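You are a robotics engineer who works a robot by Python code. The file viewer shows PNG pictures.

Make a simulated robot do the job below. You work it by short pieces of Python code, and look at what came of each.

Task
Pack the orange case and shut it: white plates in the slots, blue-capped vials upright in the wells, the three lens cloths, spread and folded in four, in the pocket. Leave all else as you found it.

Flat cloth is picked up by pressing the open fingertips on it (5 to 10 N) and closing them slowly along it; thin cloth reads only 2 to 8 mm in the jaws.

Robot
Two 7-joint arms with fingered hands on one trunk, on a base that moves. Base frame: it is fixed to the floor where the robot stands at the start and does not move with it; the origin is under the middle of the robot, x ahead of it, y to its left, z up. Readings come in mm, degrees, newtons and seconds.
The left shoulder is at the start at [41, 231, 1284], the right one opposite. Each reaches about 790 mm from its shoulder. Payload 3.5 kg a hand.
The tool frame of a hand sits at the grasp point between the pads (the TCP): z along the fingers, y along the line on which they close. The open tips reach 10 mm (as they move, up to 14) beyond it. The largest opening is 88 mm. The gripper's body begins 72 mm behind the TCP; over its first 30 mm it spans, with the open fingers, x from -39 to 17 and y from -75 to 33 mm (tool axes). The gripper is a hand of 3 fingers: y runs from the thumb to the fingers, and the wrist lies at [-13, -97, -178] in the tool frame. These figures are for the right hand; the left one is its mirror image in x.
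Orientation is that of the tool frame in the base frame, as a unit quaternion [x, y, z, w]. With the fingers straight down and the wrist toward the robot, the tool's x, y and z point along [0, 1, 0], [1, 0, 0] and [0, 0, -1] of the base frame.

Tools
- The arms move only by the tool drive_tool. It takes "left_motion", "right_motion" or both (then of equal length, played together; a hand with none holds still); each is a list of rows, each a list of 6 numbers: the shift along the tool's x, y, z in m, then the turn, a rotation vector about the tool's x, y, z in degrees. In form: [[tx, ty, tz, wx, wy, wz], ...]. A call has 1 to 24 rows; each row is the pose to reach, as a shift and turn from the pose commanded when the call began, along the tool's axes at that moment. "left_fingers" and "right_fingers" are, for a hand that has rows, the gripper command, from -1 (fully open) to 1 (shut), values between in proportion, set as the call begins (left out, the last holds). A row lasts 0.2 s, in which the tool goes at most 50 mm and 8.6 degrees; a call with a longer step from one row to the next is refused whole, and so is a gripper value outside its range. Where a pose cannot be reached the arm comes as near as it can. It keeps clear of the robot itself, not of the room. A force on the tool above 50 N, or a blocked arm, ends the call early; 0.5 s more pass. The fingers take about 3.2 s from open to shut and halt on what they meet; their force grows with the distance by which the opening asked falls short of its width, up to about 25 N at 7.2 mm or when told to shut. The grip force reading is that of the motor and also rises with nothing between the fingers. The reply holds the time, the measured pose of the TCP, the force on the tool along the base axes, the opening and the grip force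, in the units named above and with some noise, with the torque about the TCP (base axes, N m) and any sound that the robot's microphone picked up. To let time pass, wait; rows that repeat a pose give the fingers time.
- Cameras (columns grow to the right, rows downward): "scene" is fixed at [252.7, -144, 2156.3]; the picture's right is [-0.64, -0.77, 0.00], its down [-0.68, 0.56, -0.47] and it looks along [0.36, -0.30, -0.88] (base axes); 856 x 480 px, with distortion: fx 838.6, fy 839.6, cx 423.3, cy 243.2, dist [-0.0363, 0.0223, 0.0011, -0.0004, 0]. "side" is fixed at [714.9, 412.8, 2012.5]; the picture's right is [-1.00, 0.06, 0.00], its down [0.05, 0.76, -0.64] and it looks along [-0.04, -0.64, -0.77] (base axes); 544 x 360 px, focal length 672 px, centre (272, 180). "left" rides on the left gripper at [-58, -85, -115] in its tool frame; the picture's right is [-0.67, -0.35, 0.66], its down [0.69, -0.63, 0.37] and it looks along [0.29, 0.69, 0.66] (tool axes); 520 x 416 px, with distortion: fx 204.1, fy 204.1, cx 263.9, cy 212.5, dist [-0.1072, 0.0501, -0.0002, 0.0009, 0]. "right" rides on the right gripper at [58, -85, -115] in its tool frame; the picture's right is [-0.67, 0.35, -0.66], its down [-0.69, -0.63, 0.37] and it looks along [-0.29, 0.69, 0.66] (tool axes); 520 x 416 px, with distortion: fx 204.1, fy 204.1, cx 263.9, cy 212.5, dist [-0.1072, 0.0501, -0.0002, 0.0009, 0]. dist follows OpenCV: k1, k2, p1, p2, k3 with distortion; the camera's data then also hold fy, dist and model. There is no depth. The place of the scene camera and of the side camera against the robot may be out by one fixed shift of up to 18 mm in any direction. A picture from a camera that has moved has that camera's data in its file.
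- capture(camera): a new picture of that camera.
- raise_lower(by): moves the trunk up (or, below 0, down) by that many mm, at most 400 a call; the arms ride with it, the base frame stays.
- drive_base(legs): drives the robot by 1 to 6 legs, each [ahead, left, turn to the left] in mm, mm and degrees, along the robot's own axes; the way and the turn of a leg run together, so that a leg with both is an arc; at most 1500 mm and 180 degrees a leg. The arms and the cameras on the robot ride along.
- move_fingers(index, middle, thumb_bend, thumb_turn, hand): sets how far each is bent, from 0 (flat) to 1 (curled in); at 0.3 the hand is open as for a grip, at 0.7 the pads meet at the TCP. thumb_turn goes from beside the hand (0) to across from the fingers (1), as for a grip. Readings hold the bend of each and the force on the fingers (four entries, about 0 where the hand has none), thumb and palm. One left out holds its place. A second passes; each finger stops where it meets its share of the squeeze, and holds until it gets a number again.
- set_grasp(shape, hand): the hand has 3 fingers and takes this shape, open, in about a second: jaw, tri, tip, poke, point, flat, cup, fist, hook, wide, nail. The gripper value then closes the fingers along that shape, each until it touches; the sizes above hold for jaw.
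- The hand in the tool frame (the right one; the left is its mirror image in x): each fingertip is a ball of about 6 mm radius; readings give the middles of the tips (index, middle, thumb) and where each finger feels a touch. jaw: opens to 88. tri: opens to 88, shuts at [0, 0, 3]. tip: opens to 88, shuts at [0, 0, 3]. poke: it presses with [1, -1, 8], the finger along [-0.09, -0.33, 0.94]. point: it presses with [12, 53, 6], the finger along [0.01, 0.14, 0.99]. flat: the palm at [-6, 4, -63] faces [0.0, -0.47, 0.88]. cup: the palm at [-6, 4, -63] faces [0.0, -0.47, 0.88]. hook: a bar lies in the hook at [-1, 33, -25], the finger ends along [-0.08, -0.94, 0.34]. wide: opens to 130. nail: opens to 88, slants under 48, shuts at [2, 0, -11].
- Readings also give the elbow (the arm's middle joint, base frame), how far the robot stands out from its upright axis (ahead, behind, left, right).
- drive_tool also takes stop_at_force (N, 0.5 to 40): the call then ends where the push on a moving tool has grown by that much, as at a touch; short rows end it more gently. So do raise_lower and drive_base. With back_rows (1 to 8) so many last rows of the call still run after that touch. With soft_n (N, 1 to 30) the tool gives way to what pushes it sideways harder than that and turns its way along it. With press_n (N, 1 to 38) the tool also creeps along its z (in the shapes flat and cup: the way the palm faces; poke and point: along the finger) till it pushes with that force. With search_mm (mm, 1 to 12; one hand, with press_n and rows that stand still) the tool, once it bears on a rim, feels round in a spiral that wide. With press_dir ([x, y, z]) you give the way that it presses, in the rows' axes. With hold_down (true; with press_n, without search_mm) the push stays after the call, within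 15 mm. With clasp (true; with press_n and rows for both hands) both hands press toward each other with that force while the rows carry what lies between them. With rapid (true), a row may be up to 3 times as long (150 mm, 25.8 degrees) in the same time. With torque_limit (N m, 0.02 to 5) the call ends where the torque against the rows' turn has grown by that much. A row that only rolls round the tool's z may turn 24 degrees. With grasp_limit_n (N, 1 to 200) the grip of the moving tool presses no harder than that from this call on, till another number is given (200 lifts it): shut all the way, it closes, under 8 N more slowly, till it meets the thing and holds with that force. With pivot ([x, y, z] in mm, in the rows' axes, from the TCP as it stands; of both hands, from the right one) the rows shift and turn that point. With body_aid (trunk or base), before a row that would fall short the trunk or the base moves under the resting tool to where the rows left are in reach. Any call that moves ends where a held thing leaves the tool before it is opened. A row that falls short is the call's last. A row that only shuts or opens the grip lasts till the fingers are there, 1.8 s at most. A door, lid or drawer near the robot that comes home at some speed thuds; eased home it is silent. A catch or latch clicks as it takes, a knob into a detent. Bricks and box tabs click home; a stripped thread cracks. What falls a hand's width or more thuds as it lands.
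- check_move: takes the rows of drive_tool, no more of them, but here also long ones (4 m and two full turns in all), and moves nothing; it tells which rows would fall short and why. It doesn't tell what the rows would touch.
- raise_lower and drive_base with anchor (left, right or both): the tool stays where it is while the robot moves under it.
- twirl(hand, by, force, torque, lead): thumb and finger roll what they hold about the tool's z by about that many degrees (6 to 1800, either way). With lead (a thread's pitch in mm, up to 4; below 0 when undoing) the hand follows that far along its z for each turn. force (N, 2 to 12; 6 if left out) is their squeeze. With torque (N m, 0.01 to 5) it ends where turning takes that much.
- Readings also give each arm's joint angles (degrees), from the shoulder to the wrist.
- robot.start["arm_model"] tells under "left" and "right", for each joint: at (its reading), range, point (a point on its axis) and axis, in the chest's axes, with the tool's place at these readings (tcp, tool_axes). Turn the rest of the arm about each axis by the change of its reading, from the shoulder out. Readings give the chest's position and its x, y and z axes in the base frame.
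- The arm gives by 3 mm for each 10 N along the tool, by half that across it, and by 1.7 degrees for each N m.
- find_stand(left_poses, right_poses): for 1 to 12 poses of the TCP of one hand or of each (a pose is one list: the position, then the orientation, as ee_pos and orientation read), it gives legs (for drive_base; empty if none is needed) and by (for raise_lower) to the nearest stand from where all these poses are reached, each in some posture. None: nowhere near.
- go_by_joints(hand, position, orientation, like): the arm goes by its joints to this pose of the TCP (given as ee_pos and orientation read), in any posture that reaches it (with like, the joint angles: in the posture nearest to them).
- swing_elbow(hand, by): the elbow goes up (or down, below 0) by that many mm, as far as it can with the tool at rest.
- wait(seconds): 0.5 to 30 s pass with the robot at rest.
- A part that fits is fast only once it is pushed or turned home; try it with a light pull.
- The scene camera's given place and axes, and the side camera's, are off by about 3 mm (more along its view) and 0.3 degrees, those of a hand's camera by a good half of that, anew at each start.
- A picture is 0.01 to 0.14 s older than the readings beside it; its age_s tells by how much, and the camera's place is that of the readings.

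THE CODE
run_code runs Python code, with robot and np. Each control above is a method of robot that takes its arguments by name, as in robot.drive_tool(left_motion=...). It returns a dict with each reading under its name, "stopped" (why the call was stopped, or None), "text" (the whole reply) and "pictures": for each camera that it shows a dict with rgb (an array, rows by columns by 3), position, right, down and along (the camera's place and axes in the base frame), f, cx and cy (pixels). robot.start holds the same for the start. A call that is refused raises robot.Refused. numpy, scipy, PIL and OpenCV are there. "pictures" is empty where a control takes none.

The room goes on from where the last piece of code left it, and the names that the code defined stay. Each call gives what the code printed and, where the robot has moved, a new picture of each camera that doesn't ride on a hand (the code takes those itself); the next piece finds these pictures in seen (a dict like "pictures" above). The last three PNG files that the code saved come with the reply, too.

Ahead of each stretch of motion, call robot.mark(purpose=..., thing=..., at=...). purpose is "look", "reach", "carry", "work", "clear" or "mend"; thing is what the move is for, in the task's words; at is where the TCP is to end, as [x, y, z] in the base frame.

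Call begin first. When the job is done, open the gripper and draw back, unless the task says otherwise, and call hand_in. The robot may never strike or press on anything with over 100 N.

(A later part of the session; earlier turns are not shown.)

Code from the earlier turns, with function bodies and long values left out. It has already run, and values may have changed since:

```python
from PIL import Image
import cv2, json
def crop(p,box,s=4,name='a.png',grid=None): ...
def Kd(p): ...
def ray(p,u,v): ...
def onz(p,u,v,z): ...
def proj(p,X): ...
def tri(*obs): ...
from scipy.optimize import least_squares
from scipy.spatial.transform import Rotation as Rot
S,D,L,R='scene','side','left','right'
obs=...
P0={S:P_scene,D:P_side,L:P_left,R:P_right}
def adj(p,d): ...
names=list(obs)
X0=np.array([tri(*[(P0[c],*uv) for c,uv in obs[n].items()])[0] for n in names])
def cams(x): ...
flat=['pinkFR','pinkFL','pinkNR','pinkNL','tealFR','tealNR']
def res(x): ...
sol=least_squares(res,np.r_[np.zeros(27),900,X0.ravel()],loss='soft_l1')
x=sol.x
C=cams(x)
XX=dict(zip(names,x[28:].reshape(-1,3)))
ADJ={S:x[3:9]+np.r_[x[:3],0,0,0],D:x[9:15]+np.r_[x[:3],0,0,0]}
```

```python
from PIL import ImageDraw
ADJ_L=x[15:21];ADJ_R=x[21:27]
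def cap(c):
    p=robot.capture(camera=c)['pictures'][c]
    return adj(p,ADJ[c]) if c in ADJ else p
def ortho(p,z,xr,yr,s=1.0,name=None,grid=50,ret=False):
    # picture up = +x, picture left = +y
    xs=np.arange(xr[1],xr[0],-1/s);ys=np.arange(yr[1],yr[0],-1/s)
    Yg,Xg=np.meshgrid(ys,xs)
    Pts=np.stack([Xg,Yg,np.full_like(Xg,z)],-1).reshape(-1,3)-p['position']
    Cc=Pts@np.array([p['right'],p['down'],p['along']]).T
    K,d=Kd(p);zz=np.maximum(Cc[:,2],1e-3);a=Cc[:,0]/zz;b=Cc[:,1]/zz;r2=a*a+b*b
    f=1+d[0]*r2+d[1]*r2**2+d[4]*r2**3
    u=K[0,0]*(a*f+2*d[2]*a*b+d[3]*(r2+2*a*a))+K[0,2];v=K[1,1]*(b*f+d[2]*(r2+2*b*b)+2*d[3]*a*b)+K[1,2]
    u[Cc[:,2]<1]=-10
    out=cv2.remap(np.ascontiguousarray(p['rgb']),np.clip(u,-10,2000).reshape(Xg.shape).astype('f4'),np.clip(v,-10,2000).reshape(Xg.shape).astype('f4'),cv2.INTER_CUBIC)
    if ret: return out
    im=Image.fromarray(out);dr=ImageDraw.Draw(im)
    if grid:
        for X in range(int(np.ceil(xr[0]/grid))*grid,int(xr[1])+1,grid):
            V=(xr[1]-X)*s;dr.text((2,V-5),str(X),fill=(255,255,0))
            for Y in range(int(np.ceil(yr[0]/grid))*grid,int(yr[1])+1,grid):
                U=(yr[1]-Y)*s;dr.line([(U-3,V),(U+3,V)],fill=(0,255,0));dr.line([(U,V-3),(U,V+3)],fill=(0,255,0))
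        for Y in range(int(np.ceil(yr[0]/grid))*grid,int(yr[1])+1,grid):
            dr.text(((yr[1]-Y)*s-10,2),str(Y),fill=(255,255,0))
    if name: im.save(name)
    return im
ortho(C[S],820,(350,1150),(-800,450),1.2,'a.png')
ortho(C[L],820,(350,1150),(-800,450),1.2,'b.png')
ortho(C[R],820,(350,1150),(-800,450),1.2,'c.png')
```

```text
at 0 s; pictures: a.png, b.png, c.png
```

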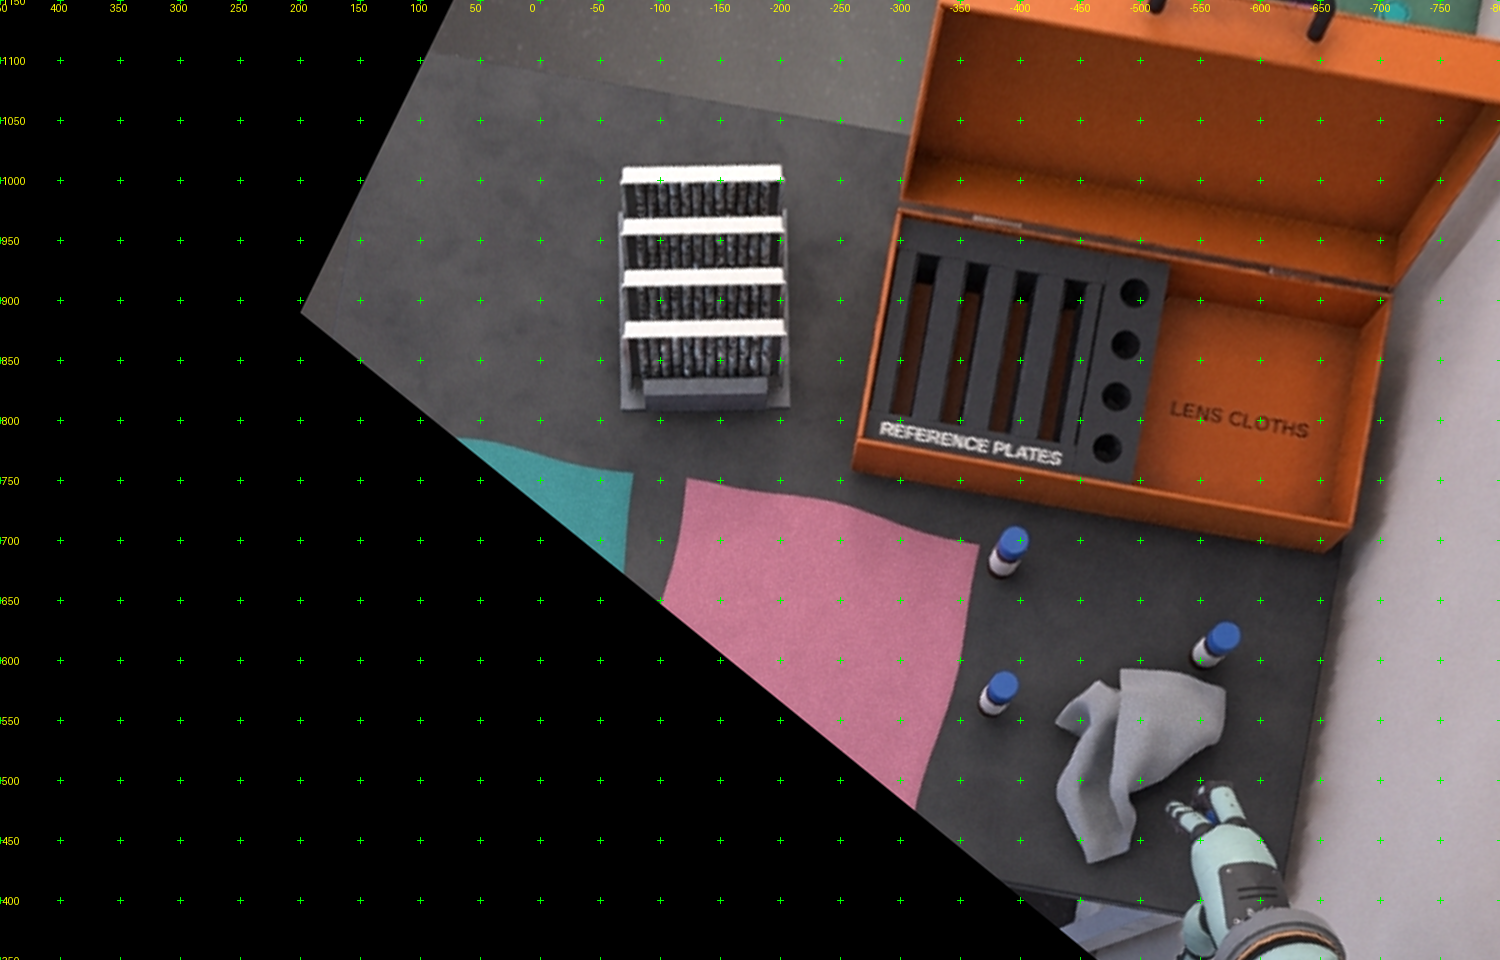

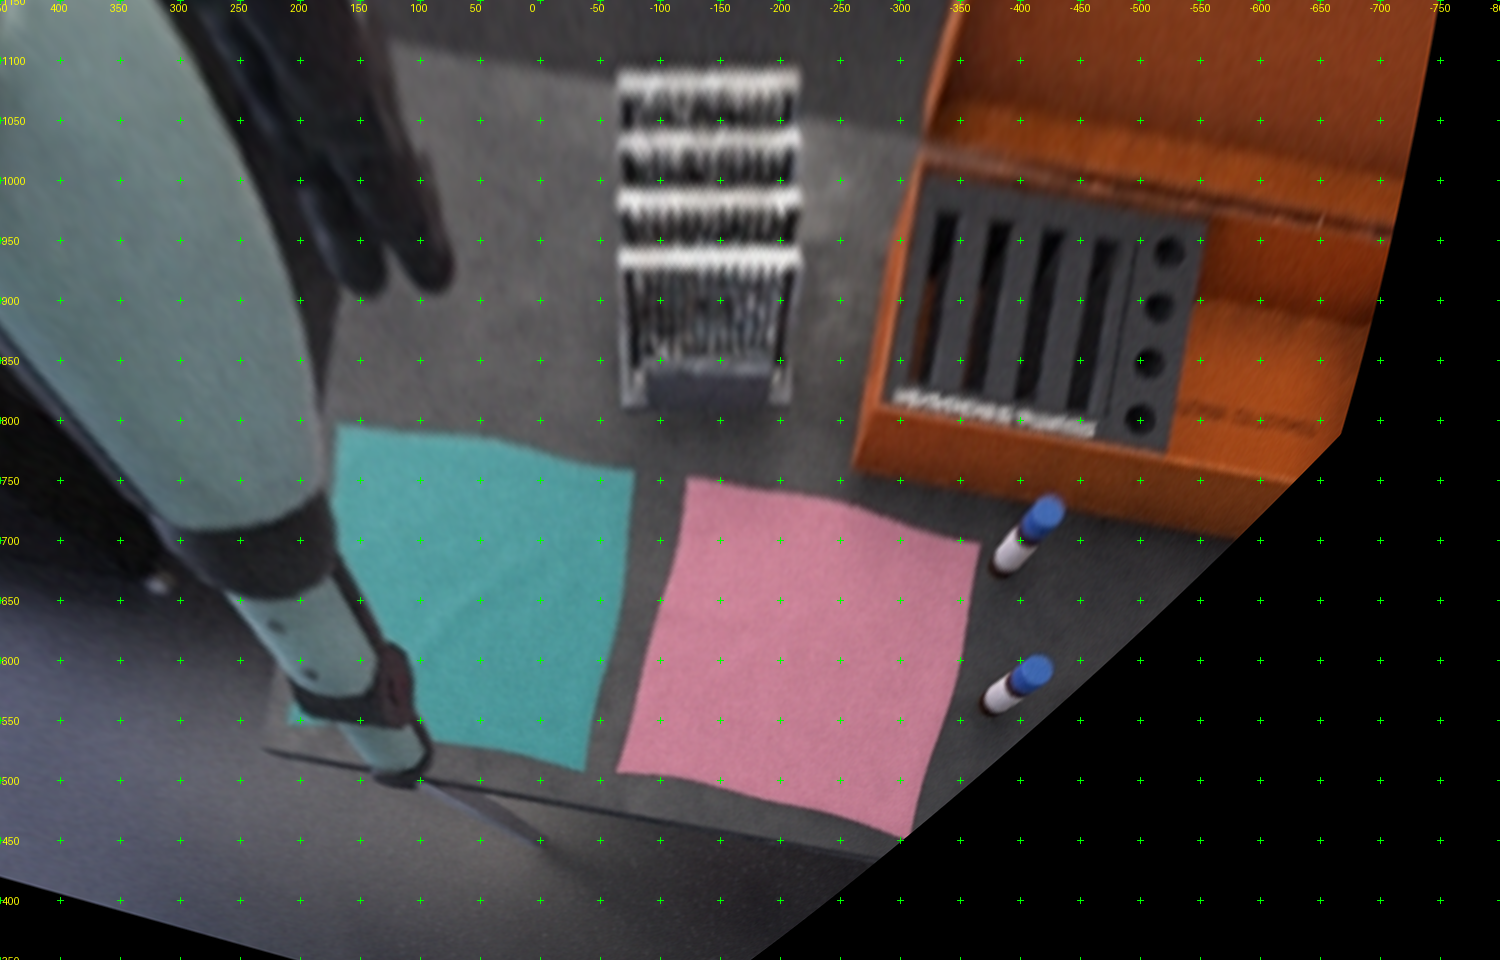

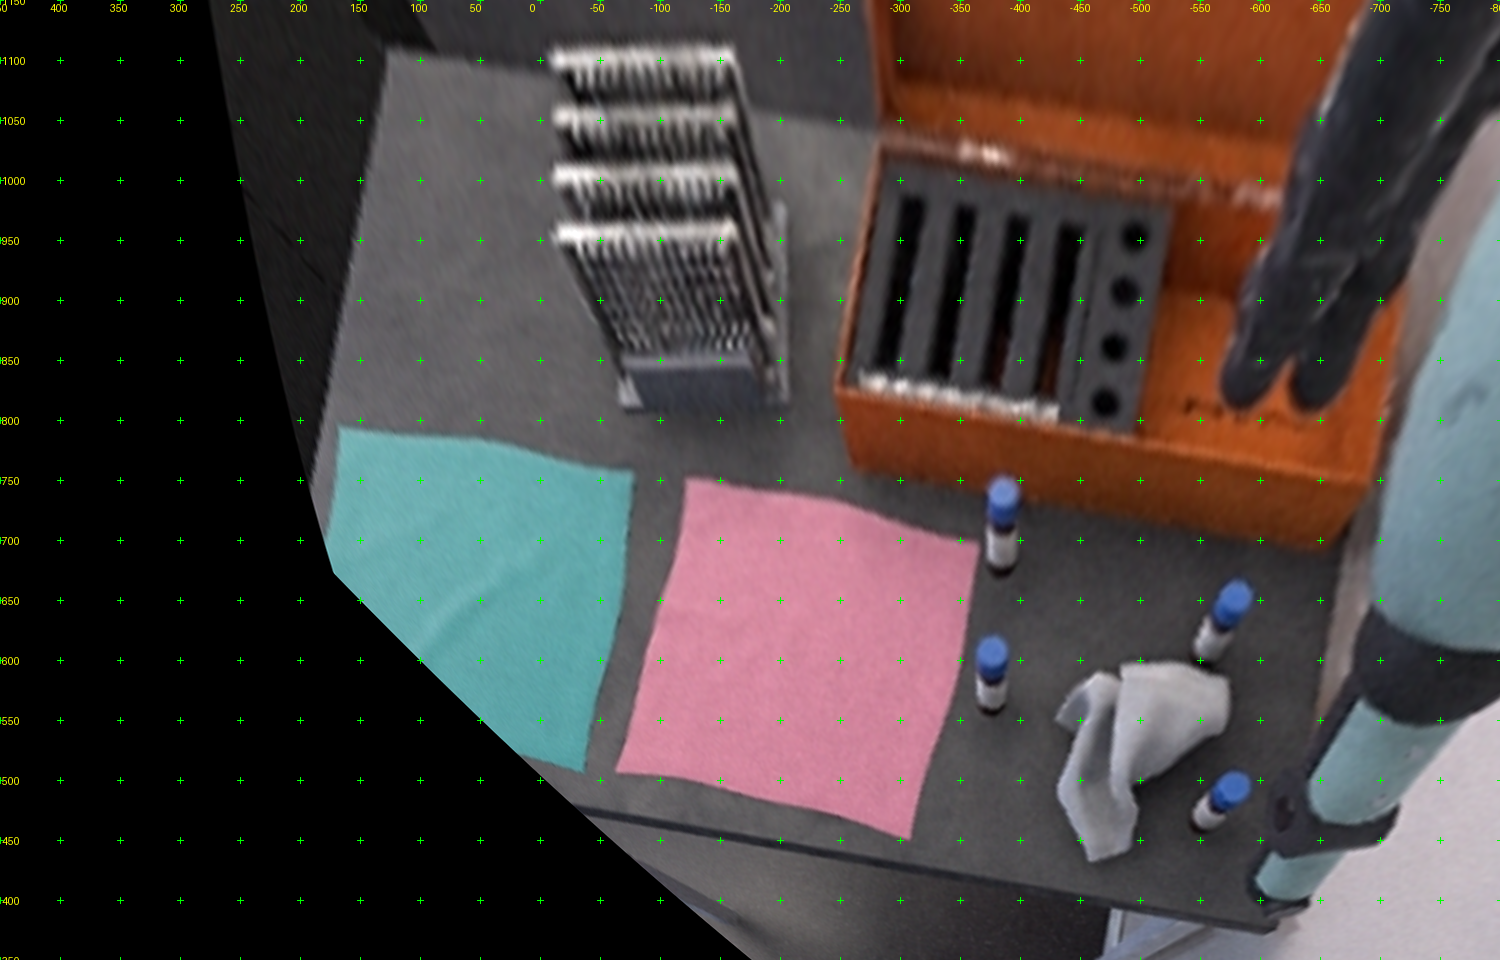

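```python
A0=np.radians(-10.0)
EU=np.array([np.cos(A0),np.sin(A0),0]);EV=np.array([-np.sin(A0),np.cos(A0),0]);EZ=np.array([0,0,1.])
def T(u,v,z): return u*EU+v*EV+z*EZ
def uv(X): X=np.array(X,float);return np.stack([X@EU,X@EV,X@EZ],-1).round(1)
def ori(yaw,pitch=0,roll=0):
    # yaw: direction of tool y; pitch>0: fingers tilt forward (wrist goes down and back); roll about the forward axis
    R0=Rot.from_matrix(np.array([[0,1,0],[1,0,0],[0,0,-1.]]).T)
    return Rot.from_euler('z',yaw,degrees=True)*Rot.from_euler('x',roll,degrees=True)*Rot.from_euler('y',-pitch,degrees=True)*R0
def pose(p,r): return [float(a) for a in p]+[float(a) for a in r.as_quat()]
for n in names: print(n,uv(XX[n]))
ortho(C[S],874,(720,980),(-560,-240),4,'a.png',20)
ortho(C[S],911,(790,1000),(-240,-40),5,'b.png',20)
ortho(C[L],0,(-200,900),(-700,700),0.8,'c.png',100)
lp=[pose([955,-137,895],ori(0)),pose([835,-137,895],ori(0)),pose([955,-137,1000],ori(0)),pose(T(878,-157,895),ori(-100)),pose(T(878,-280,895),ori(-100)),pose(T(878,-280,990),ori(-100))]
print(robot.find_stand(left_poses=lp))
rp=[pose([955,-137,895],ori(0)),pose([835,-137,895],ori(0)),pose([955,-137,1000],ori(0)),pose(T(878,-157,895),ori(80)),pose(T(878,-280,895),ori(80)),pose(T(878,-280,990),ori(80))]
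print(robot.find_stand(right_poses=rp))
```

```text
pinkFR [ 748.8 -239.3  820.8]
pinkFL [761.6   9.9 821.1]
pinkNR [ 496.5 -224.1  820.8]
pinkNL [509.7  26.  821.2]
tealFR [757.1  55.  821.1]
tealNR [504.8  52.7 821. ]
caseFLt [ 791.8 -125.7  880.1]
caseFLb [ 792.  -123.9  821.4]
caseBLt [ 980.2 -123.7  880.5]
caseFRt [ 791.3 -521.8  880.7]
caseBRt [ 981.1 -521.9  877.5]
w1 [ 823.6 -321.1  873.8]
w2 [ 865.5 -320.6  874.4]
w3 [ 907.6 -320.6  874. ]
w4 [ 949.9 -320.8  873.7]
v1 [ 733.5 -259.6  885.6]
v2 [ 619.4 -271.8  885.4]
v3 [ 688.4 -437.3  885.2]
v4 [ 553.7 -459.5  884.6]
lidL [1015.9 -123.7 1069.5]
lidR [1018.6 -523.3 1065.7]
lidLb [1062.7 -123.4 1061.2]
lidRb [1064.1 -524.2 1057.7]
rackFR [832.3 -64.1 827. ]
rackFL [808.7  73.8 820.3]
p1R [850.8 -53.5 911.8]
p4R [969.4 -31.5 911. ]
{'stopped': None, 'text': 'legs: [[300.0, -300.0, 0.0], [0.0, 0.0, -15.0]]\nby: -200.0', 'legs': [[300.0, -300.0, 0.0], [0.0, 0.0, -15.0]], 'by': -200.0, 'pictures': {}}
{'stopped': None, 'text': 'legs: [[300.0, -75.0, 0.0], [0.0, 0.0, 15.0]]\nby: -100.0', 'legs': [[300.0, -75.0, 0.0], [0.0, 0.0, 15.0]], 'by': -100.0, 'pictures': {}}
at 0 s; pictures: scene, side, a.png, b.png, c.png
```

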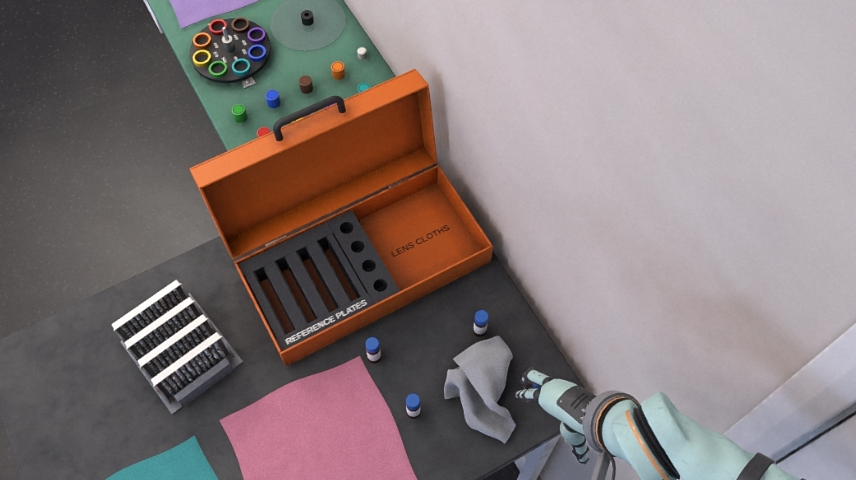

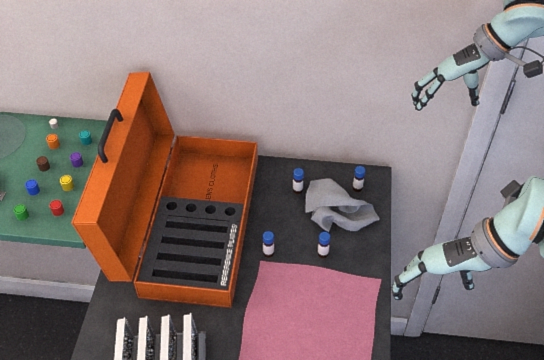

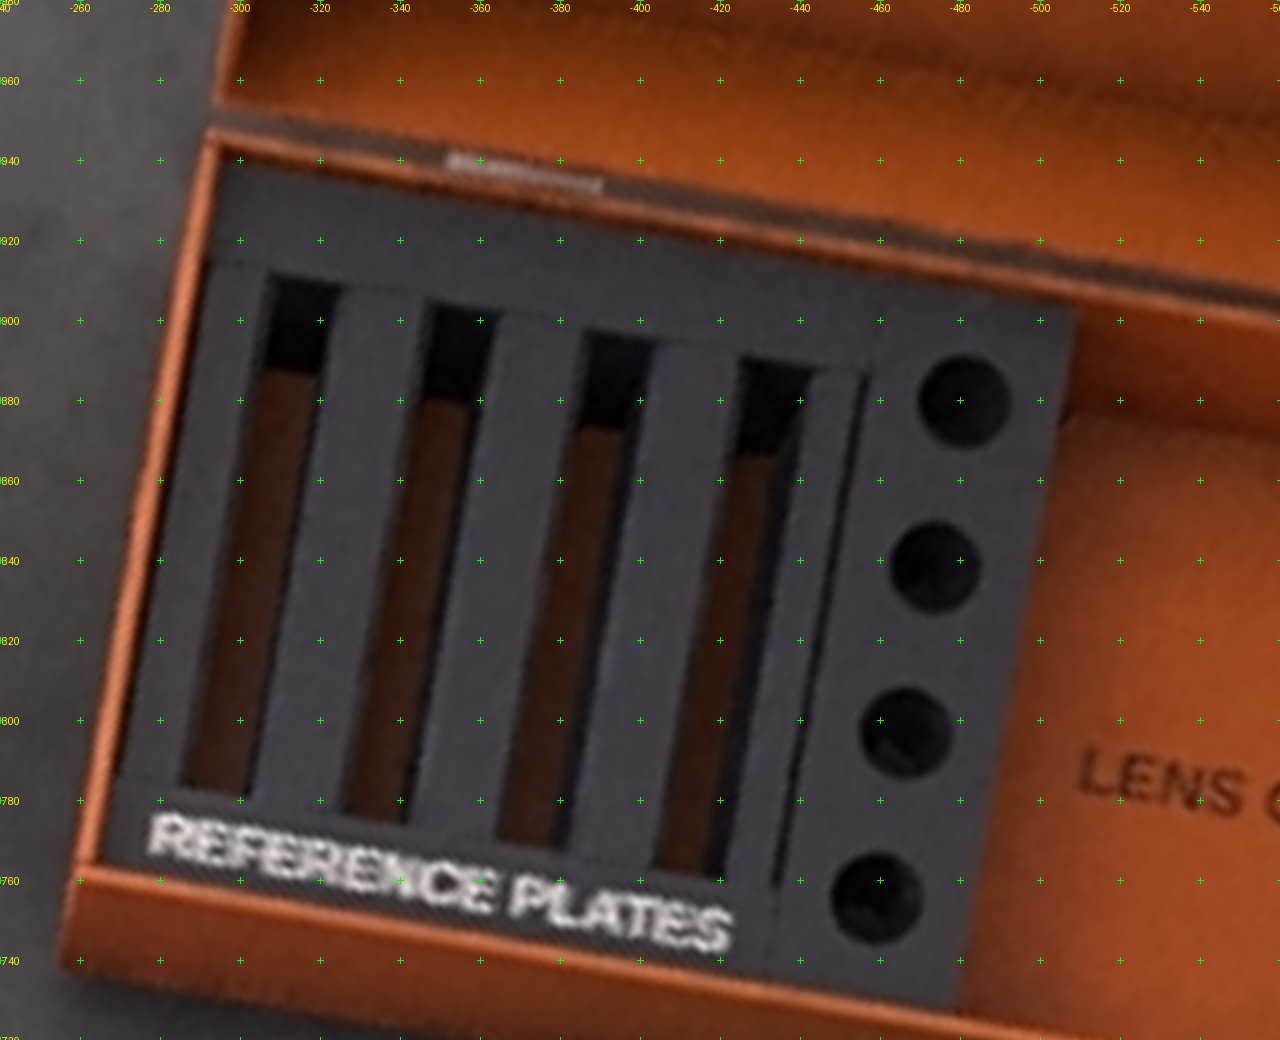

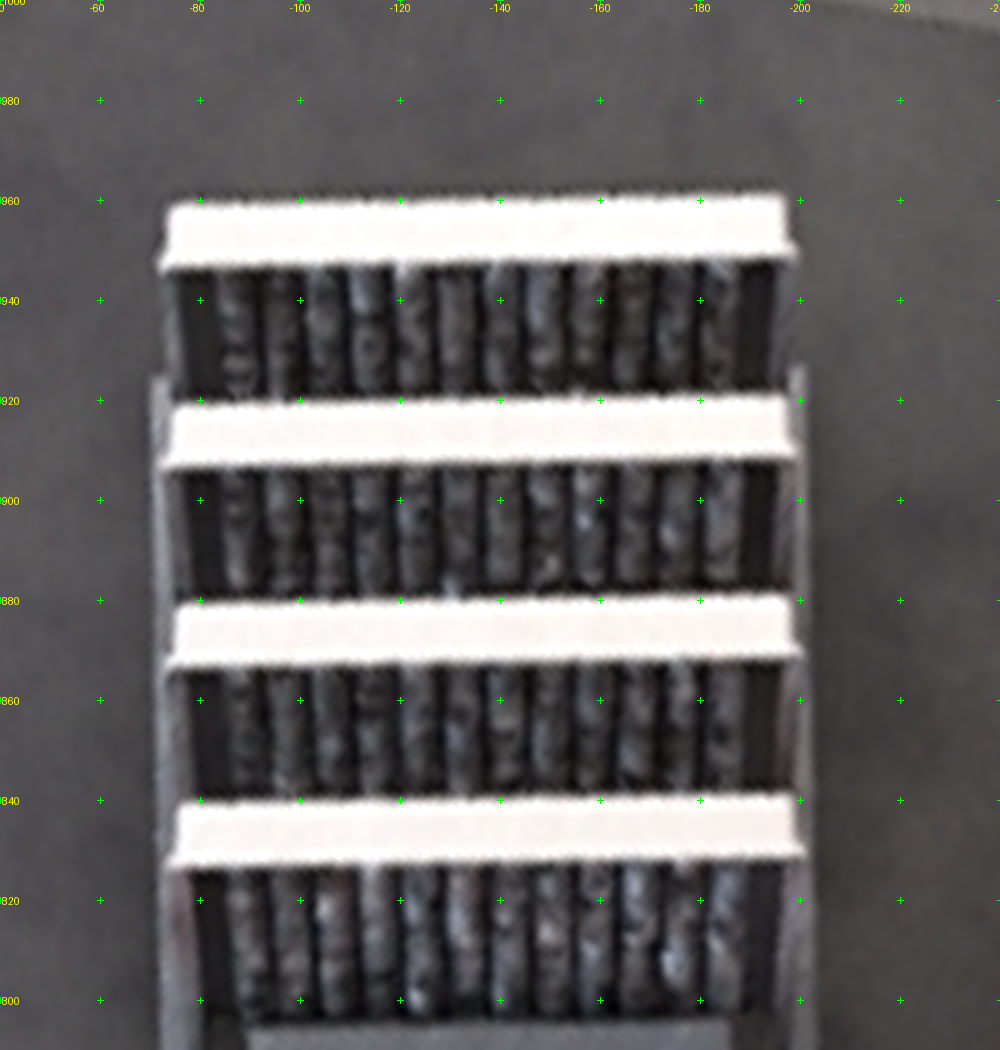

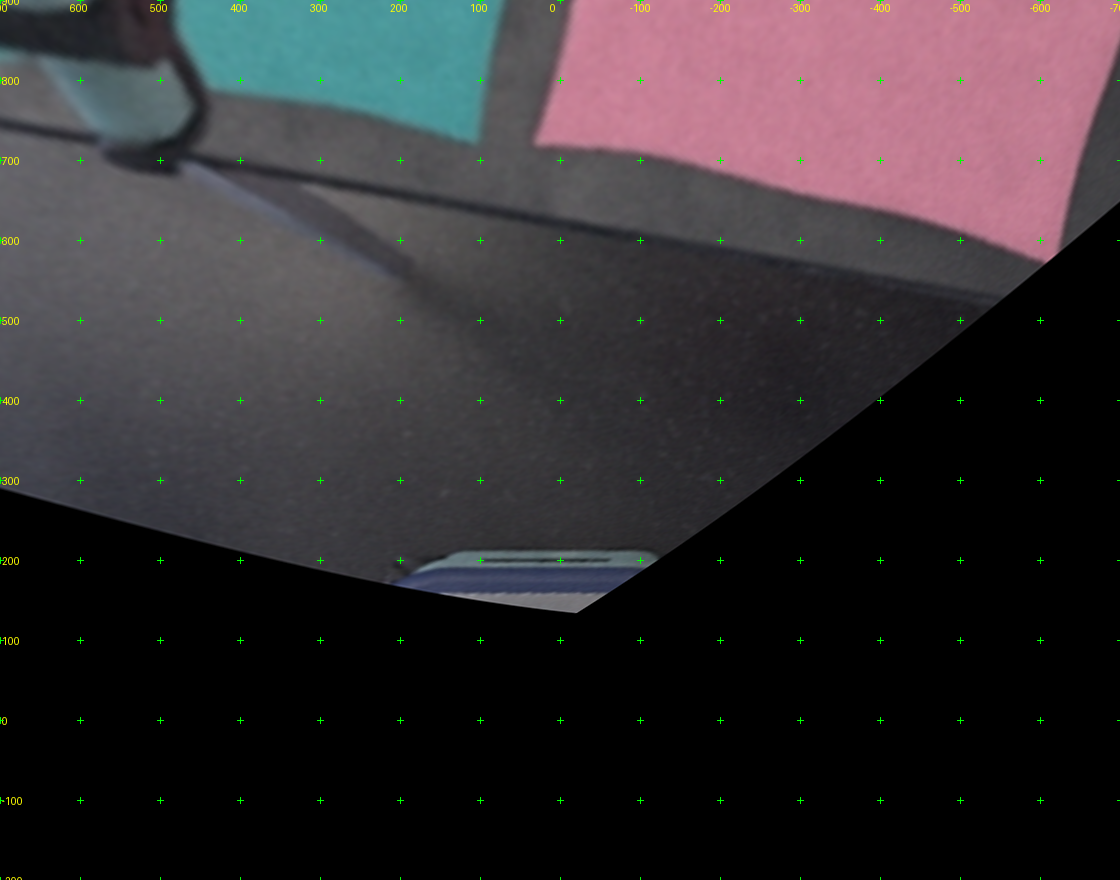

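```python
AM=robot.start['arm_model']
def rotm(a,t):
    a=np.array(a,float);a/=np.linalg.norm(a);K=np.array([[0,-a[2],a[1]],[a[2],0,-a[0]],[-a[1],a[0],0]])
    return np.eye(3)+np.sin(t)*K+(1-np.cos(t))*K@K
def fk(h,q,chest):
    m=AM[h];Rm=chest[1].copy();t=chest[0].copy();pts=[];axs=[]
    for i in range(7):
        p=np.array(m['point'][i]);a=np.array(m['axis'][i])
        pts.append(Rm@p+t);axs.append(Rm@a)
        Ri=rotm(a,np.radians(q[i]-m['at'][i]))
        t=t+Rm@(p-Ri@p);Rm=Rm@Ri
    return Rm@np.array(m['tcp'])+t,Rm@np.array(m['tool_axes']).T,np.array(pts),np.array(axs)
def chest_of(r): return (np.array(r['chest position'],float),Rot.from_matrix(np.array(r['chest axes']).T).as_matrix())
def ik(h,p,r,chest,q0,it=60,qref=None,w=0.0,margin=2):
    lo,hi=np.array(AM[h]['range']).T;lo=lo+margin;hi=hi-margin
    q=np.clip(np.array(q0,float),lo,hi);Rt=r.as_matrix()
    for k in range(it):
        P,Rm,pts,axs=fk(h,q,chest)
        e=np.r_[(np.array(p)-P)/200,Rot.from_matrix(Rt@Rm.T).as_rotvec()]
        if np.linalg.norm(e)<1e-3 and (w==0 or k>it-5): break
        J=np.vstack([np.cross(axs,P-pts).T/200,axs.T])
        free=np.ones(7,bool)
        for _ in range(3):
            Jf=J*free;Ji=Jf.T@np.linalg.inv(Jf@Jf.T+2e-3*np.eye(6));dq=Ji@e
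            if w and k<it-8: dq+=(np.eye(7)-Ji@Jf)@(np.radians(qref-q)*w*free)
            bad=((q<=lo)&(dq<0))|((q>=hi)&(dq>0))
            if not bad.any():break
            free&=~bad
        n=np.abs(dq).max()
        if n>0.3:dq*=0.3/n
        q=np.clip(q+np.degrees(dq),lo,hi)
    P,Rm,pts,axs=fk(h,q,chest)
    return q,np.linalg.norm(np.array(p)-P)+200*Rot.from_matrix(Rt@Rm.T).magnitude(),pts
st=robot.start;ch=chest_of(st)
for h in('left','right'):
    P,Rm,pts,axs=fk(h,st[h+'_joint angles'],ch);print(P.round(),uv(pts))
    print(np.linalg.norm(np.diff(pts,axis=0),axis=1))
def family(h,p,r,chest,n=60,seed=0):
    rng=np.random.default_rng(seed);lo,hi=np.array(AM[h]['range']).T;out=[]
    for i in range(n):
        q,e,pts=ik(h,p,r,chest,rng.uniform(lo,hi))
        if e<1: out.append((q,pts))
    return out
np.set_printoptions(suppress=True,linewidth=170,precision=1)
print(robot.check_move(right_motion=[[0.1,0.2,0.2,0,0,0]]))
print(robot.check_move(right_motion=[[0.2,0.5,0.3,0,0,0]]))
for h in('left','right'):
  for z in (1200,1000,825):
    out=[]
    for xx in range(500,1000,25):
        r=robot.find_stand(**{h+'_poses':[pose([xx,231 if h=='left' else -231,z],ori(0))]})
        out.append((xx,r['legs'],r['by']))
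    print(h,z,[o for o in out if o[1] or o[2]][:9])
  break
```

```text
[ 464.  -61. 1199.] [[-7.7000e+00  1.7430e+02  1.2554e+03]
 [-1.0000e-01  2.3490e+02  1.2841e+03]
 [ 7.3700e+01  2.5400e+02  1.3325e+03]
 [ 2.5700e+02  2.7260e+02  1.4388e+03]
 [ 3.0980e+02  1.9310e+02  1.4291e+03]
 [ 3.7020e+02  1.6000e+01  1.3765e+03]
 [ 4.0280e+02  2.1700e+01  1.3327e+03]]
[ 67.43841635  90.30686574 212.7124585   95.9615548  194.34664906
  54.97972354]
[ 363. -424. 1199.] [[  52.3 -166.4 1255.5]
 [  75.2 -229.8 1258.3]
 [  65.5 -298.8 1315.9]
 [  71.6 -462.5 1451.7]
 [ 165.9 -450.9 1438.4]
 [ 337.5 -384.1 1376.3]
 [ 370.1 -378.3 1332.4]]
[ 67.46235988  90.33327183 212.77995676  95.86396612 194.39313259
  54.97963259]
{'stopped': None, 'text': 'every row is in reach\nright fingertips at the last pose, as now bent (base frame): [[612.0, -319.0, 996.0], [613.0, -333.0, 995.0], [513.0, -324.0, 997.0]]', 'every row is in reach': '', 'right fingertips at the last pose, as now bent (base frame)': [[612.0, -319.0, 996.0], [613.0, -333.0, 995.0], [513.0, -324.0, 997.0]], 'pictures': {}}
{'stopped': None, 'text': 'right hand would fall short: row 1 (row 1: joint 7 at its end (1 is at the shoulder); short by 198.0 mm and 0.0 degrees; no clear posture reaches the last pose from here; it does with the base 100.0 mm ahead and 0.0 to the left and the trunk moved by -300.0; with body_aid the robot looks for a place from which the rows are in reach)\nright fingertips at the last pose, as now bent (base frame): [[912.0, -219.0, 896.0], [913.0, -233.0, 895.0], [813.0, -224.0, 897.0]]', 'right hand would fall short': 'row 1 (row 1: joint 7 at its end (1 is at the shoulder); short by 198.0 mm and 0.0 degrees; no clear posture reaches the last pose from here; it does with the base 100.0 mm ahead and 0.0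 to the left and the trunk moved by -300.0; with body_aid the robot looks for a place from which the rows are in reach)', 'right fingertips at the last pose, as now bent (base frame)': [[912.0, -219.0, 896.0], [913.0, -233.0, 895.0], [813.0, -224.0, 897.0]], 'pictures': {}}
left 1200 [(625, [[75.0, 0.0, 0.0]], 0.0), (650, [[75.0, 0.0, 0.0]], 0.0), (675, [[75.0, 0.0, 0.0]], 0.0), (700, [[150.0, 0.0, 0.0]], 0.0), (725, [[150.0, 0.0, 0.0]], 0.0), (750, [[150.0, 0.0, 0.0]], 0.0), (775, [[225.0, 0.0, 0.0]], 0.0), (800, [[225.0, 0.0, 0.0]], 0.0), (825, [[225.0, 0.0, 0.0]], 0.0)]
left 1000 [(625, [], -100.0), (650, [[75.0, 0.0, 0.0]], 0.0), (675, [[75.0, 0.0, 0.0]], 0.0), (700, [[75.0, 0.0, 0.0]], -100.0), (725, [[150.0, 0.0, 0.0]], 0.0), (750, [[150.0, 0.0, 0.0]], 0.0), (775, [[150.0, 0.0, 0.0]], -100.0), (800, [[225.0, 0.0, 0.0]], 0.0), (825, [[225.0, 0.0, 0.0]], 0.0)]
left 825 [(525, [], -100.0), (550, [], -100.0), (575, [], -100.0), (600, [], -100.0), (625, [], -200.0), (650, [], -200.0), (675, [], -200.0), (700, [], -300.0), (725, [], -300.0)]
at 0 s; pictures: scene, side
```

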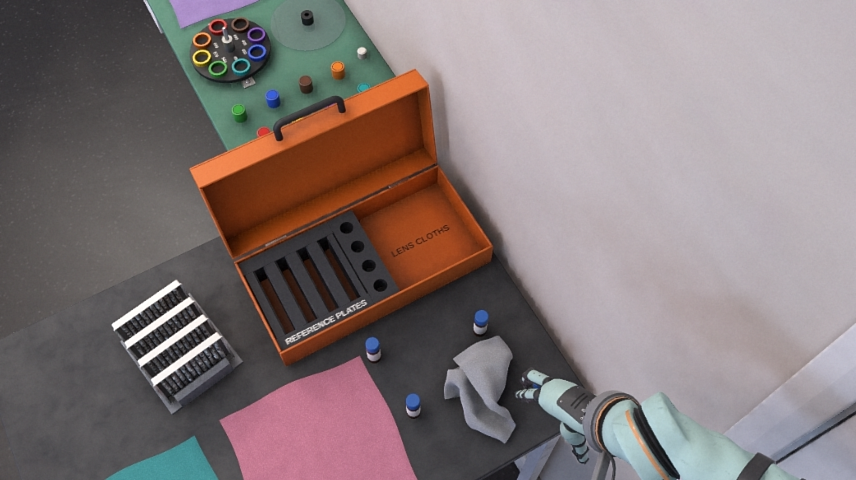

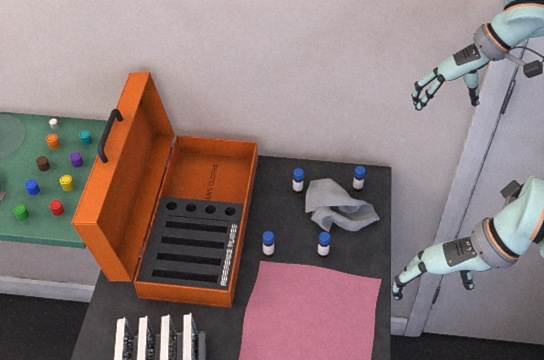

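```python
import time
t0=time.time()
def maxreach(h,y,z,r,chest):
    fam=family(h,[450,y,z],r,chest,n=24);best=0
    for q,_ in fam[:10]:
        xx=450
        while True:
            q2,e,_=ik(h,[xx+10,y,z],r,chest,q,it=30)
            if e>1:break
            q=q2;xx+=10
        best=max(best,xx)
    return best
for z in(1200,1100,1000,900): print(z,maxreach('right',-231,z,ori(0),ch),time.time()-t0)
for z in(1100,1000,900,825,700,600):
    d={}
    for xx in range(480,860,10):
        r=robot.find_stand(right_poses=[pose([xx,-231,z],ori(0))])
        if r.get('legs')==[]: d.setdefault(r['by'],[]).append(xx)
    print(z,{k:(v[0],v[-1]) for k,v in d.items()},time.time()-t0)
```

```text
1200 720 1.2942595481872559
1100 730 2.4492056369781494
1000 720 3.6792714595794678
900 690 4.259436845779419
1100 {0.0: (480, 600), -100.0: (610, 610)} 7.958163738250732
1000 {0.0: (480, 600), -100.0: (610, 630)} 11.533581256866455
900 {0.0: (480, 570), -100.0: (580, 620), -200.0: (650, 670)} 14.994715452194214
825 {0.0: (480, 530), -100.0: (540, 610), -200.0: (620, 670), -300.0: (690, 710)} 18.426471710205078
700 {-100.0: (480, 540), -200.0: (550, 640), -300.0: (650, 720)} 22.155599355697632
600 {-200.0: (480, 590), -300.0: (600, 710)} 26.411558866500854
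at 0 s; pictures: scene, side
```

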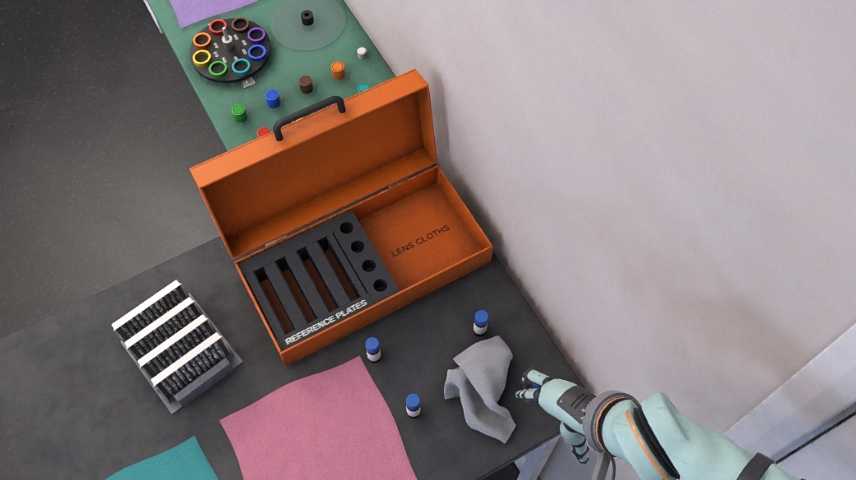

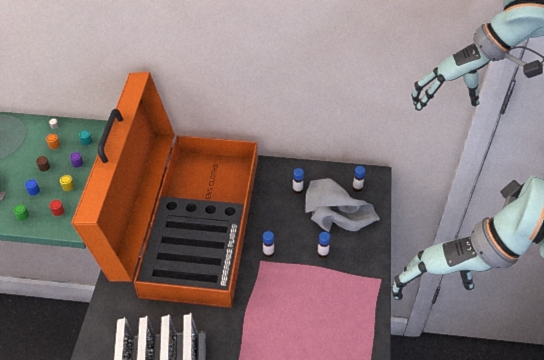

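```python
def chest_est(bx,by,hd,dz):
    fw=-15+np.interp(-dz,[0,100,200,300],[0,30,70,120]);pit=2.5+np.interp(-dz,[0,300],[0,15])
    Rz=Rot.from_euler('z',hd,degrees=True)
    return (Rz.apply([fw,0,0])+np.array([bx,by,1256+dz]),(Rz*Rot.from_euler('y',pit,degrees=True)).as_matrix())
def showfam(h,p,r,chest,n=60):
    f=family(h,p,r,chest,n)
    f.sort(key=lambda a:(np.sign(a[0][5]),a[1][3][2]))
    for q,pts in f[::max(1,len(f)//14)]: print(q.round(),'elbow',uv(pts[3]).round(),'wr',uv(pts[5]).round())
ce=chest_est(260,0,0,-150)
for nm,p,r in [('p1',[835,-137,900],ori(0)),('p4',[955,-137,900],ori(0)),('s1',T(885,-157,900),ori(80)),('s4',T(885,-280,900),ori(80)),('w4',T(950,-321,880),ori(-10))]:
    print(nm);showfam('right',p,r,ce)
```

```text
p1
[  47.   -4.    4.  106.   38. -131.   54.] elbow [562. -90. 875.] wr [ 753.  -19. 1078.]
[  48.   -9.    9.  106.   31. -129.   47.] elbow [552. -64. 878.] wr [ 753.  -19. 1078.]
[  48.    9.   -6.  106.   52. -132.   68.] elbow [ 586. -145.  881.] wr [ 753.  -19. 1078.]
[  51.  -21.   20.  106.   17. -122.   31.] elbow [533. -15. 893.] wr [ 753.  -19. 1078.]
[  50.   23.  -18.  106.   63. -128.   81.] elbow [ 612. -203.  908.] wr [ 753.  -19. 1078.]
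[ 76.  54. -62. 107.  76. -94.  98.] elbow [ 663. -292. 1071.] wr [ 753.  -19. 1078.]
[ 118.   55. -118.  107.   75.  -56.  109.] elbow [ 661. -242. 1234.] wr [ 753.  -19. 1078.]
[ 129.   48. -133.  107.   73.  -43.  114.] elbow [ 650. -201. 1275.] wr [ 753.  -19. 1078.]
[ 136.   40. -145.  106.   69.  -31.  121.] elbow [ 637. -159. 1300.] wr [ 753.  -19. 1078.]
[ 136.   40. -145.  106.   69.  -31.  121.] elbow [ 637. -159. 1300.] wr [ 753.  -19. 1078.]
[ 48.  -8.   7. 106. 120. 130. 135.] elbow [554. -70. 876.] wr [ 753.  -19. 1078.]
[ 51. -21.  20. 106. 112. 122. 126.] elbow [532. -13. 894.] wr [ 753.  -19. 1078.]
[  74.   53.  -59.  107. -162.   96. -140.] elbow [ 661. -291. 1062.] wr [ 753.  -19. 1078.]
[  83.   57.  -71.  107. -155.   87. -131.] elbow [ 666. -292. 1101.] wr [ 753.  -19. 1078.]
[ 121.   53. -122.  107. -133.   52.  -97.] elbow [ 658. -231. 1247.] wr [ 753.  -19. 1078.]
[ 136.   40. -145.  106. -127.   31.  -75.] elbow [ 637. -159. 1300.] wr [ 753.  -19. 1078.]
p4
[  65.    3.    8.   70.   28. -104.   42.] elbow [631. -89. 948.] wr [ 871.    2. 1078.]
[  66.   -1.   15.   70.   22. -103.   37.] elbow [625. -71. 949.] wr [ 871.    2. 1078.]
[  67.   -4.   20.   70.   18. -102.   33.] elbow [620. -58. 951.] wr [ 871.    2. 1078.]
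[  65.   10.   -2.   70.   38. -104.   49.] elbow [ 642. -117.  953.] wr [ 871.    2. 1078.]
[ 70. -11.  33.  70.   6. -99.  24.] elbow [610. -26. 962.] wr [ 871.    2. 1078.]
[ 84.  41. -64.  71.  76. -78.  74.] elbow [ 686. -218. 1078.] wr [ 871.    2. 1078.]
[ 103.   44. -100.   71.   89.  -56.   77.] elbow [ 688. -203. 1162.] wr [ 871.    2. 1078.]
[ 115.   40. -123.   71.   99.  -41.   75.] elbow [ 681. -171. 1206.] wr [ 871.    2. 1078.]
[ 123.   33. -140.   71.  113.  -28.   69.] elbow [ 670. -133. 1233.] wr [ 871.    2. 1078.]
[ 123.   32. -141.   70.  113.  -28.   69.] elbow [ 670. -132. 1233.] wr [ 871.    2. 1078.]
[ 68.  -7.  24.  70. 131. 101. 147.] elbow [616. -46. 954.] wr [ 871.    2. 1078.]
[ 65.  15. -10.  70. 160. 103. 170.] elbow [ 650. -139.  961.] wr [ 871.    2. 1078.]
[ 79. -19.  54.  71. 115.  91. 137.] elbow [598.  14. 991.] wr [ 871.    2. 1078.]
[  78.   38.  -52.   71. -158.   85. -158.] elbow [ 682. -212. 1047.] wr [ 871.    2. 1078.]
[  93.   44.  -81.   71. -135.   68. -141.] elbow [ 689. -217. 1119.] wr [ 871.    2. 1078.]
[ 112.   41. -117.   71. -107.   45. -127.] elbow [ 683. -180. 1197.] wr [ 871.    2. 1078.]
[ 123.   32. -142.   71.  -80.   27. -126.] elbow [ 669. -130. 1234.] wr [ 871.    2. 1078.]
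s1
[  58.   27.   22.   68.  122. -162.   -1.] elbow [ 640. -228.  953.] wr [ 898. -254. 1078.]
[  58.   27.   22.   68.  122. -162.   -1.] elbow [ 640. -228.  953.] wr [ 898. -254. 1078.]
[  57.   30.   17.   68.  120. -153.   -7.] elbow [ 638. -243.  955.] wr [ 898. -254. 1078.]
[  55.   40.    2.   68.  122. -133.  -17.] elbow [ 632. -283.  971.] wr [ 898. -254. 1078.]
[ 89.  71. -89.  69. 162. -75. -58.] elbow [ 633. -345. 1143.] wr [ 898. -254. 1078.]
[ 117.   19.  145.   68.  -60. -108. -101.] elbow [ 679. -107. 1191.] wr [ 898. -254. 1078.]
[ 114.   63. -138.   68. -161.  -66.  -83.] elbow [ 648. -294. 1214.] wr [ 898. -254. 1078.]
[ 115.   62. -142.   68. -158.  -67.  -85.] elbow [ 649. -288. 1218.] wr [ 898. -254. 1078.]
[ 116.   62. -142.   68. -157.  -67.  -85.] elbow [ 650. -287. 1219.] wr [ 898. -254. 1078.]
[ 57.  28.  20.  68. 162. 159.  38.] elbow [ 640. -232.  953.] wr [ 898. -254. 1078.]
[  55.   38.    5.   68. -162.  137.   62.] elbow [ 633. -276.  967.] wr [ 898. -254. 1078.]
[  59.   57.  -27.   68. -114.  106.   82.] elbow [ 627. -336. 1028.] wr [ 898. -254. 1078.]
[  64.   63.  -41.   68. -100.   96.   84.] elbow [ 627. -348. 1056.] wr [ 898. -254. 1078.]
[ 94.   4.  98.  69.  58. 162. -19.] elbow [ 674.  -74. 1069.] wr [ 898. -254. 1078.]
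[ 94.   4.  98.  69.  58. 162. -19.] elbow [ 674.  -74. 1069.] wr [ 898. -254. 1078.]
[ 68.  66. -51.  69. -90.  90.  85.] elbow [ 628. -352. 1078.] wr [ 898. -254. 1078.]
[ 81.  70. -75.  69. -70.  79.  83.] elbow [ 631. -351. 1121.] wr [ 898. -254. 1078.]
[117.  19. 145.  68.  51. 108.   9.] elbow [ 679. -106. 1192.] wr [ 897. -254. 1078.]
[ 114.   63. -139.   68.  -17.   66.   60.] elbow [ 648. -293. 1215.] wr [ 898. -254. 1078.]
s4
[  57.   42.   23.   53.  127. -162.  -15.] elbow [ 636. -297.  991.] wr [ 898. -377. 1078.]
[  57.   42.   23.   53.  127. -162.  -15.] elbow [ 636. -297.  991.] wr [ 898. -377. 1078.]
[  55.   49.    8.   52.  129. -143.  -27.] elbow [ 625. -324. 1003.] wr [ 898. -377. 1078.]
[  60.   66.  -32.   53.  146. -113.  -47.] elbow [ 611. -368. 1059.] wr [ 898. -377. 1078.]
[ 72.  74. -66.  53. 162. -98. -60.] elbow [ 612. -374. 1107.] wr [ 898. -377. 1078.]
[ 108.   36.  145.   53.  -63. -116.  -99.] elbow [ 686. -205. 1170.] wr [ 898. -377. 1078.]
[ 103.   71. -129.   53. -162.  -86.  -83.] elbow [ 631. -340. 1178.] wr [ 898. -377. 1078.]
[  55.   50.    7.   52. -162.  142.   41.] elbow [ 625. -326. 1004.] wr [ 898. -377. 1078.]
[  60.   67.  -35.   53. -105.  111.   60.] elbow [ 611. -369. 1063.] wr [ 897. -377. 1078.]
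[ 64.  70. -45.  53. -95. 106.  61.] elbow [ 610. -373. 1079.] wr [ 898. -377. 1078.]
[ 90.  24. 102.  53.  53. 162. -25.] elbow [ 691. -178. 1081.] wr [ 898. -377. 1078.]
[ 91.  24. 102.  53.  53. 162. -25.] elbow [ 691. -178. 1081.] wr [ 898. -377. 1078.]
[ 66.  72. -51.  53. -89. 103.  61.] elbow [ 610. -374. 1088.] wr [ 898. -377. 1078.]
[108.  36. 145.  53.  40. 117.   3.] elbow [ 686. -205. 1170.] wr [ 898. -377. 1078.]
w4
[  50.   27.   35.   76.   45. -107.   18.] elbow [ 614. -248.  923.] wr [ 853. -334. 1058.]
[  52.   25.   38.   76.   42. -108.   16.] elbow [ 618. -238.  924.] wr [ 853. -334. 1058.]
[  48.   31.   29.   76.   50. -105.   22.] elbow [ 607. -270.  925.] wr [ 853. -334. 1058.]
[  45.   37.   22.   76.   56. -102.   27.] elbow [ 598. -296.  931.] wr [ 853. -334. 1058.]
[ 42.  48.   7.  76.  66. -94.  33.] elbow [ 585. -342.  955.] wr [ 853. -334. 1058.]
[ 55.  77. -45.  76.  87. -61.  42.] elbow [ 576. -405. 1079.] wr [ 853. -334. 1058.]
[ 101.   81. -119.   77.  104.  -31.   39.] elbow [ 599. -375. 1185.] wr [ 853. -334. 1058.]
[115.  27. 145.  76. -63. -51. -69.] elbow [ 683. -148. 1196.] wr [ 853. -334. 1058.]
[ 112.   77. -137.   76.  114.  -22.   32.] elbow [ 610. -355. 1208.] wr [ 853. -334. 1058.]
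[ 112.   76. -138.   76.  115.  -22.   32.] elbow [ 610. -354. 1210.] wr [ 853. -334. 1058.]
[ 49.  29.  32.  76. 161. 106. 133.] elbow [ 609. -262.  924.] wr [ 853. -334. 1058.]
[ 58.  18.  51.  77. 141. 108. 116.] elbow [ 633. -196.  934.] wr [ 853. -334. 1058.]
[ 66.  13.  64.  77. 130. 106. 108.] elbow [ 648. -161.  955.] wr [ 853. -334. 1058.]
[  42.   56.   -3.   76. -159.   87.  166.] elbow [ 579. -367.  980.] wr [ 853. -334. 1058.]
[  42.   58.   -6.   76. -155.   84.  169.] elbow [ 577. -373.  988.] wr [ 853. -334. 1058.]
[  42.   59.   -7.   76. -155.   84.  170.] elbow [ 577. -375.  990.] wr [ 853. -334. 1058.]
[  55.   78.  -46.   76. -125.   60. -170.] elbow [ 576. -405. 1081.] wr [ 853. -334. 1058.]
[  67.   82.  -65.   77. -116.   52. -165.] elbow [ 580. -404. 1113.] wr [ 853. -334. 1058.]
[  98.   82. -114.   77.  -95.   33. -157.] elbow [ 597. -379. 1179.] wr [ 853. -334. 1058.]
[ 112.   76. -138.   76.  -76.   22. -159.] elbow [ 610. -354. 1210.] wr [ 853. -334. 1058.]
at 0 s; pictures: none, as the robot has not moved
```

```python
g=lambda im:(255*(im/255.)**0.55).astype('u1')
crop(g(P_left['rgb']),(90,120,330,416),4,'a.png',20)
crop(g(P_right['rgb']),(0,0,260,140),5,'b.png',20)
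crop(g(P_right['rgb']),(0,240,320,416),4,'c.png',20)
```

```text
at 0 s; pictures: a.png, b.png, c.png
```

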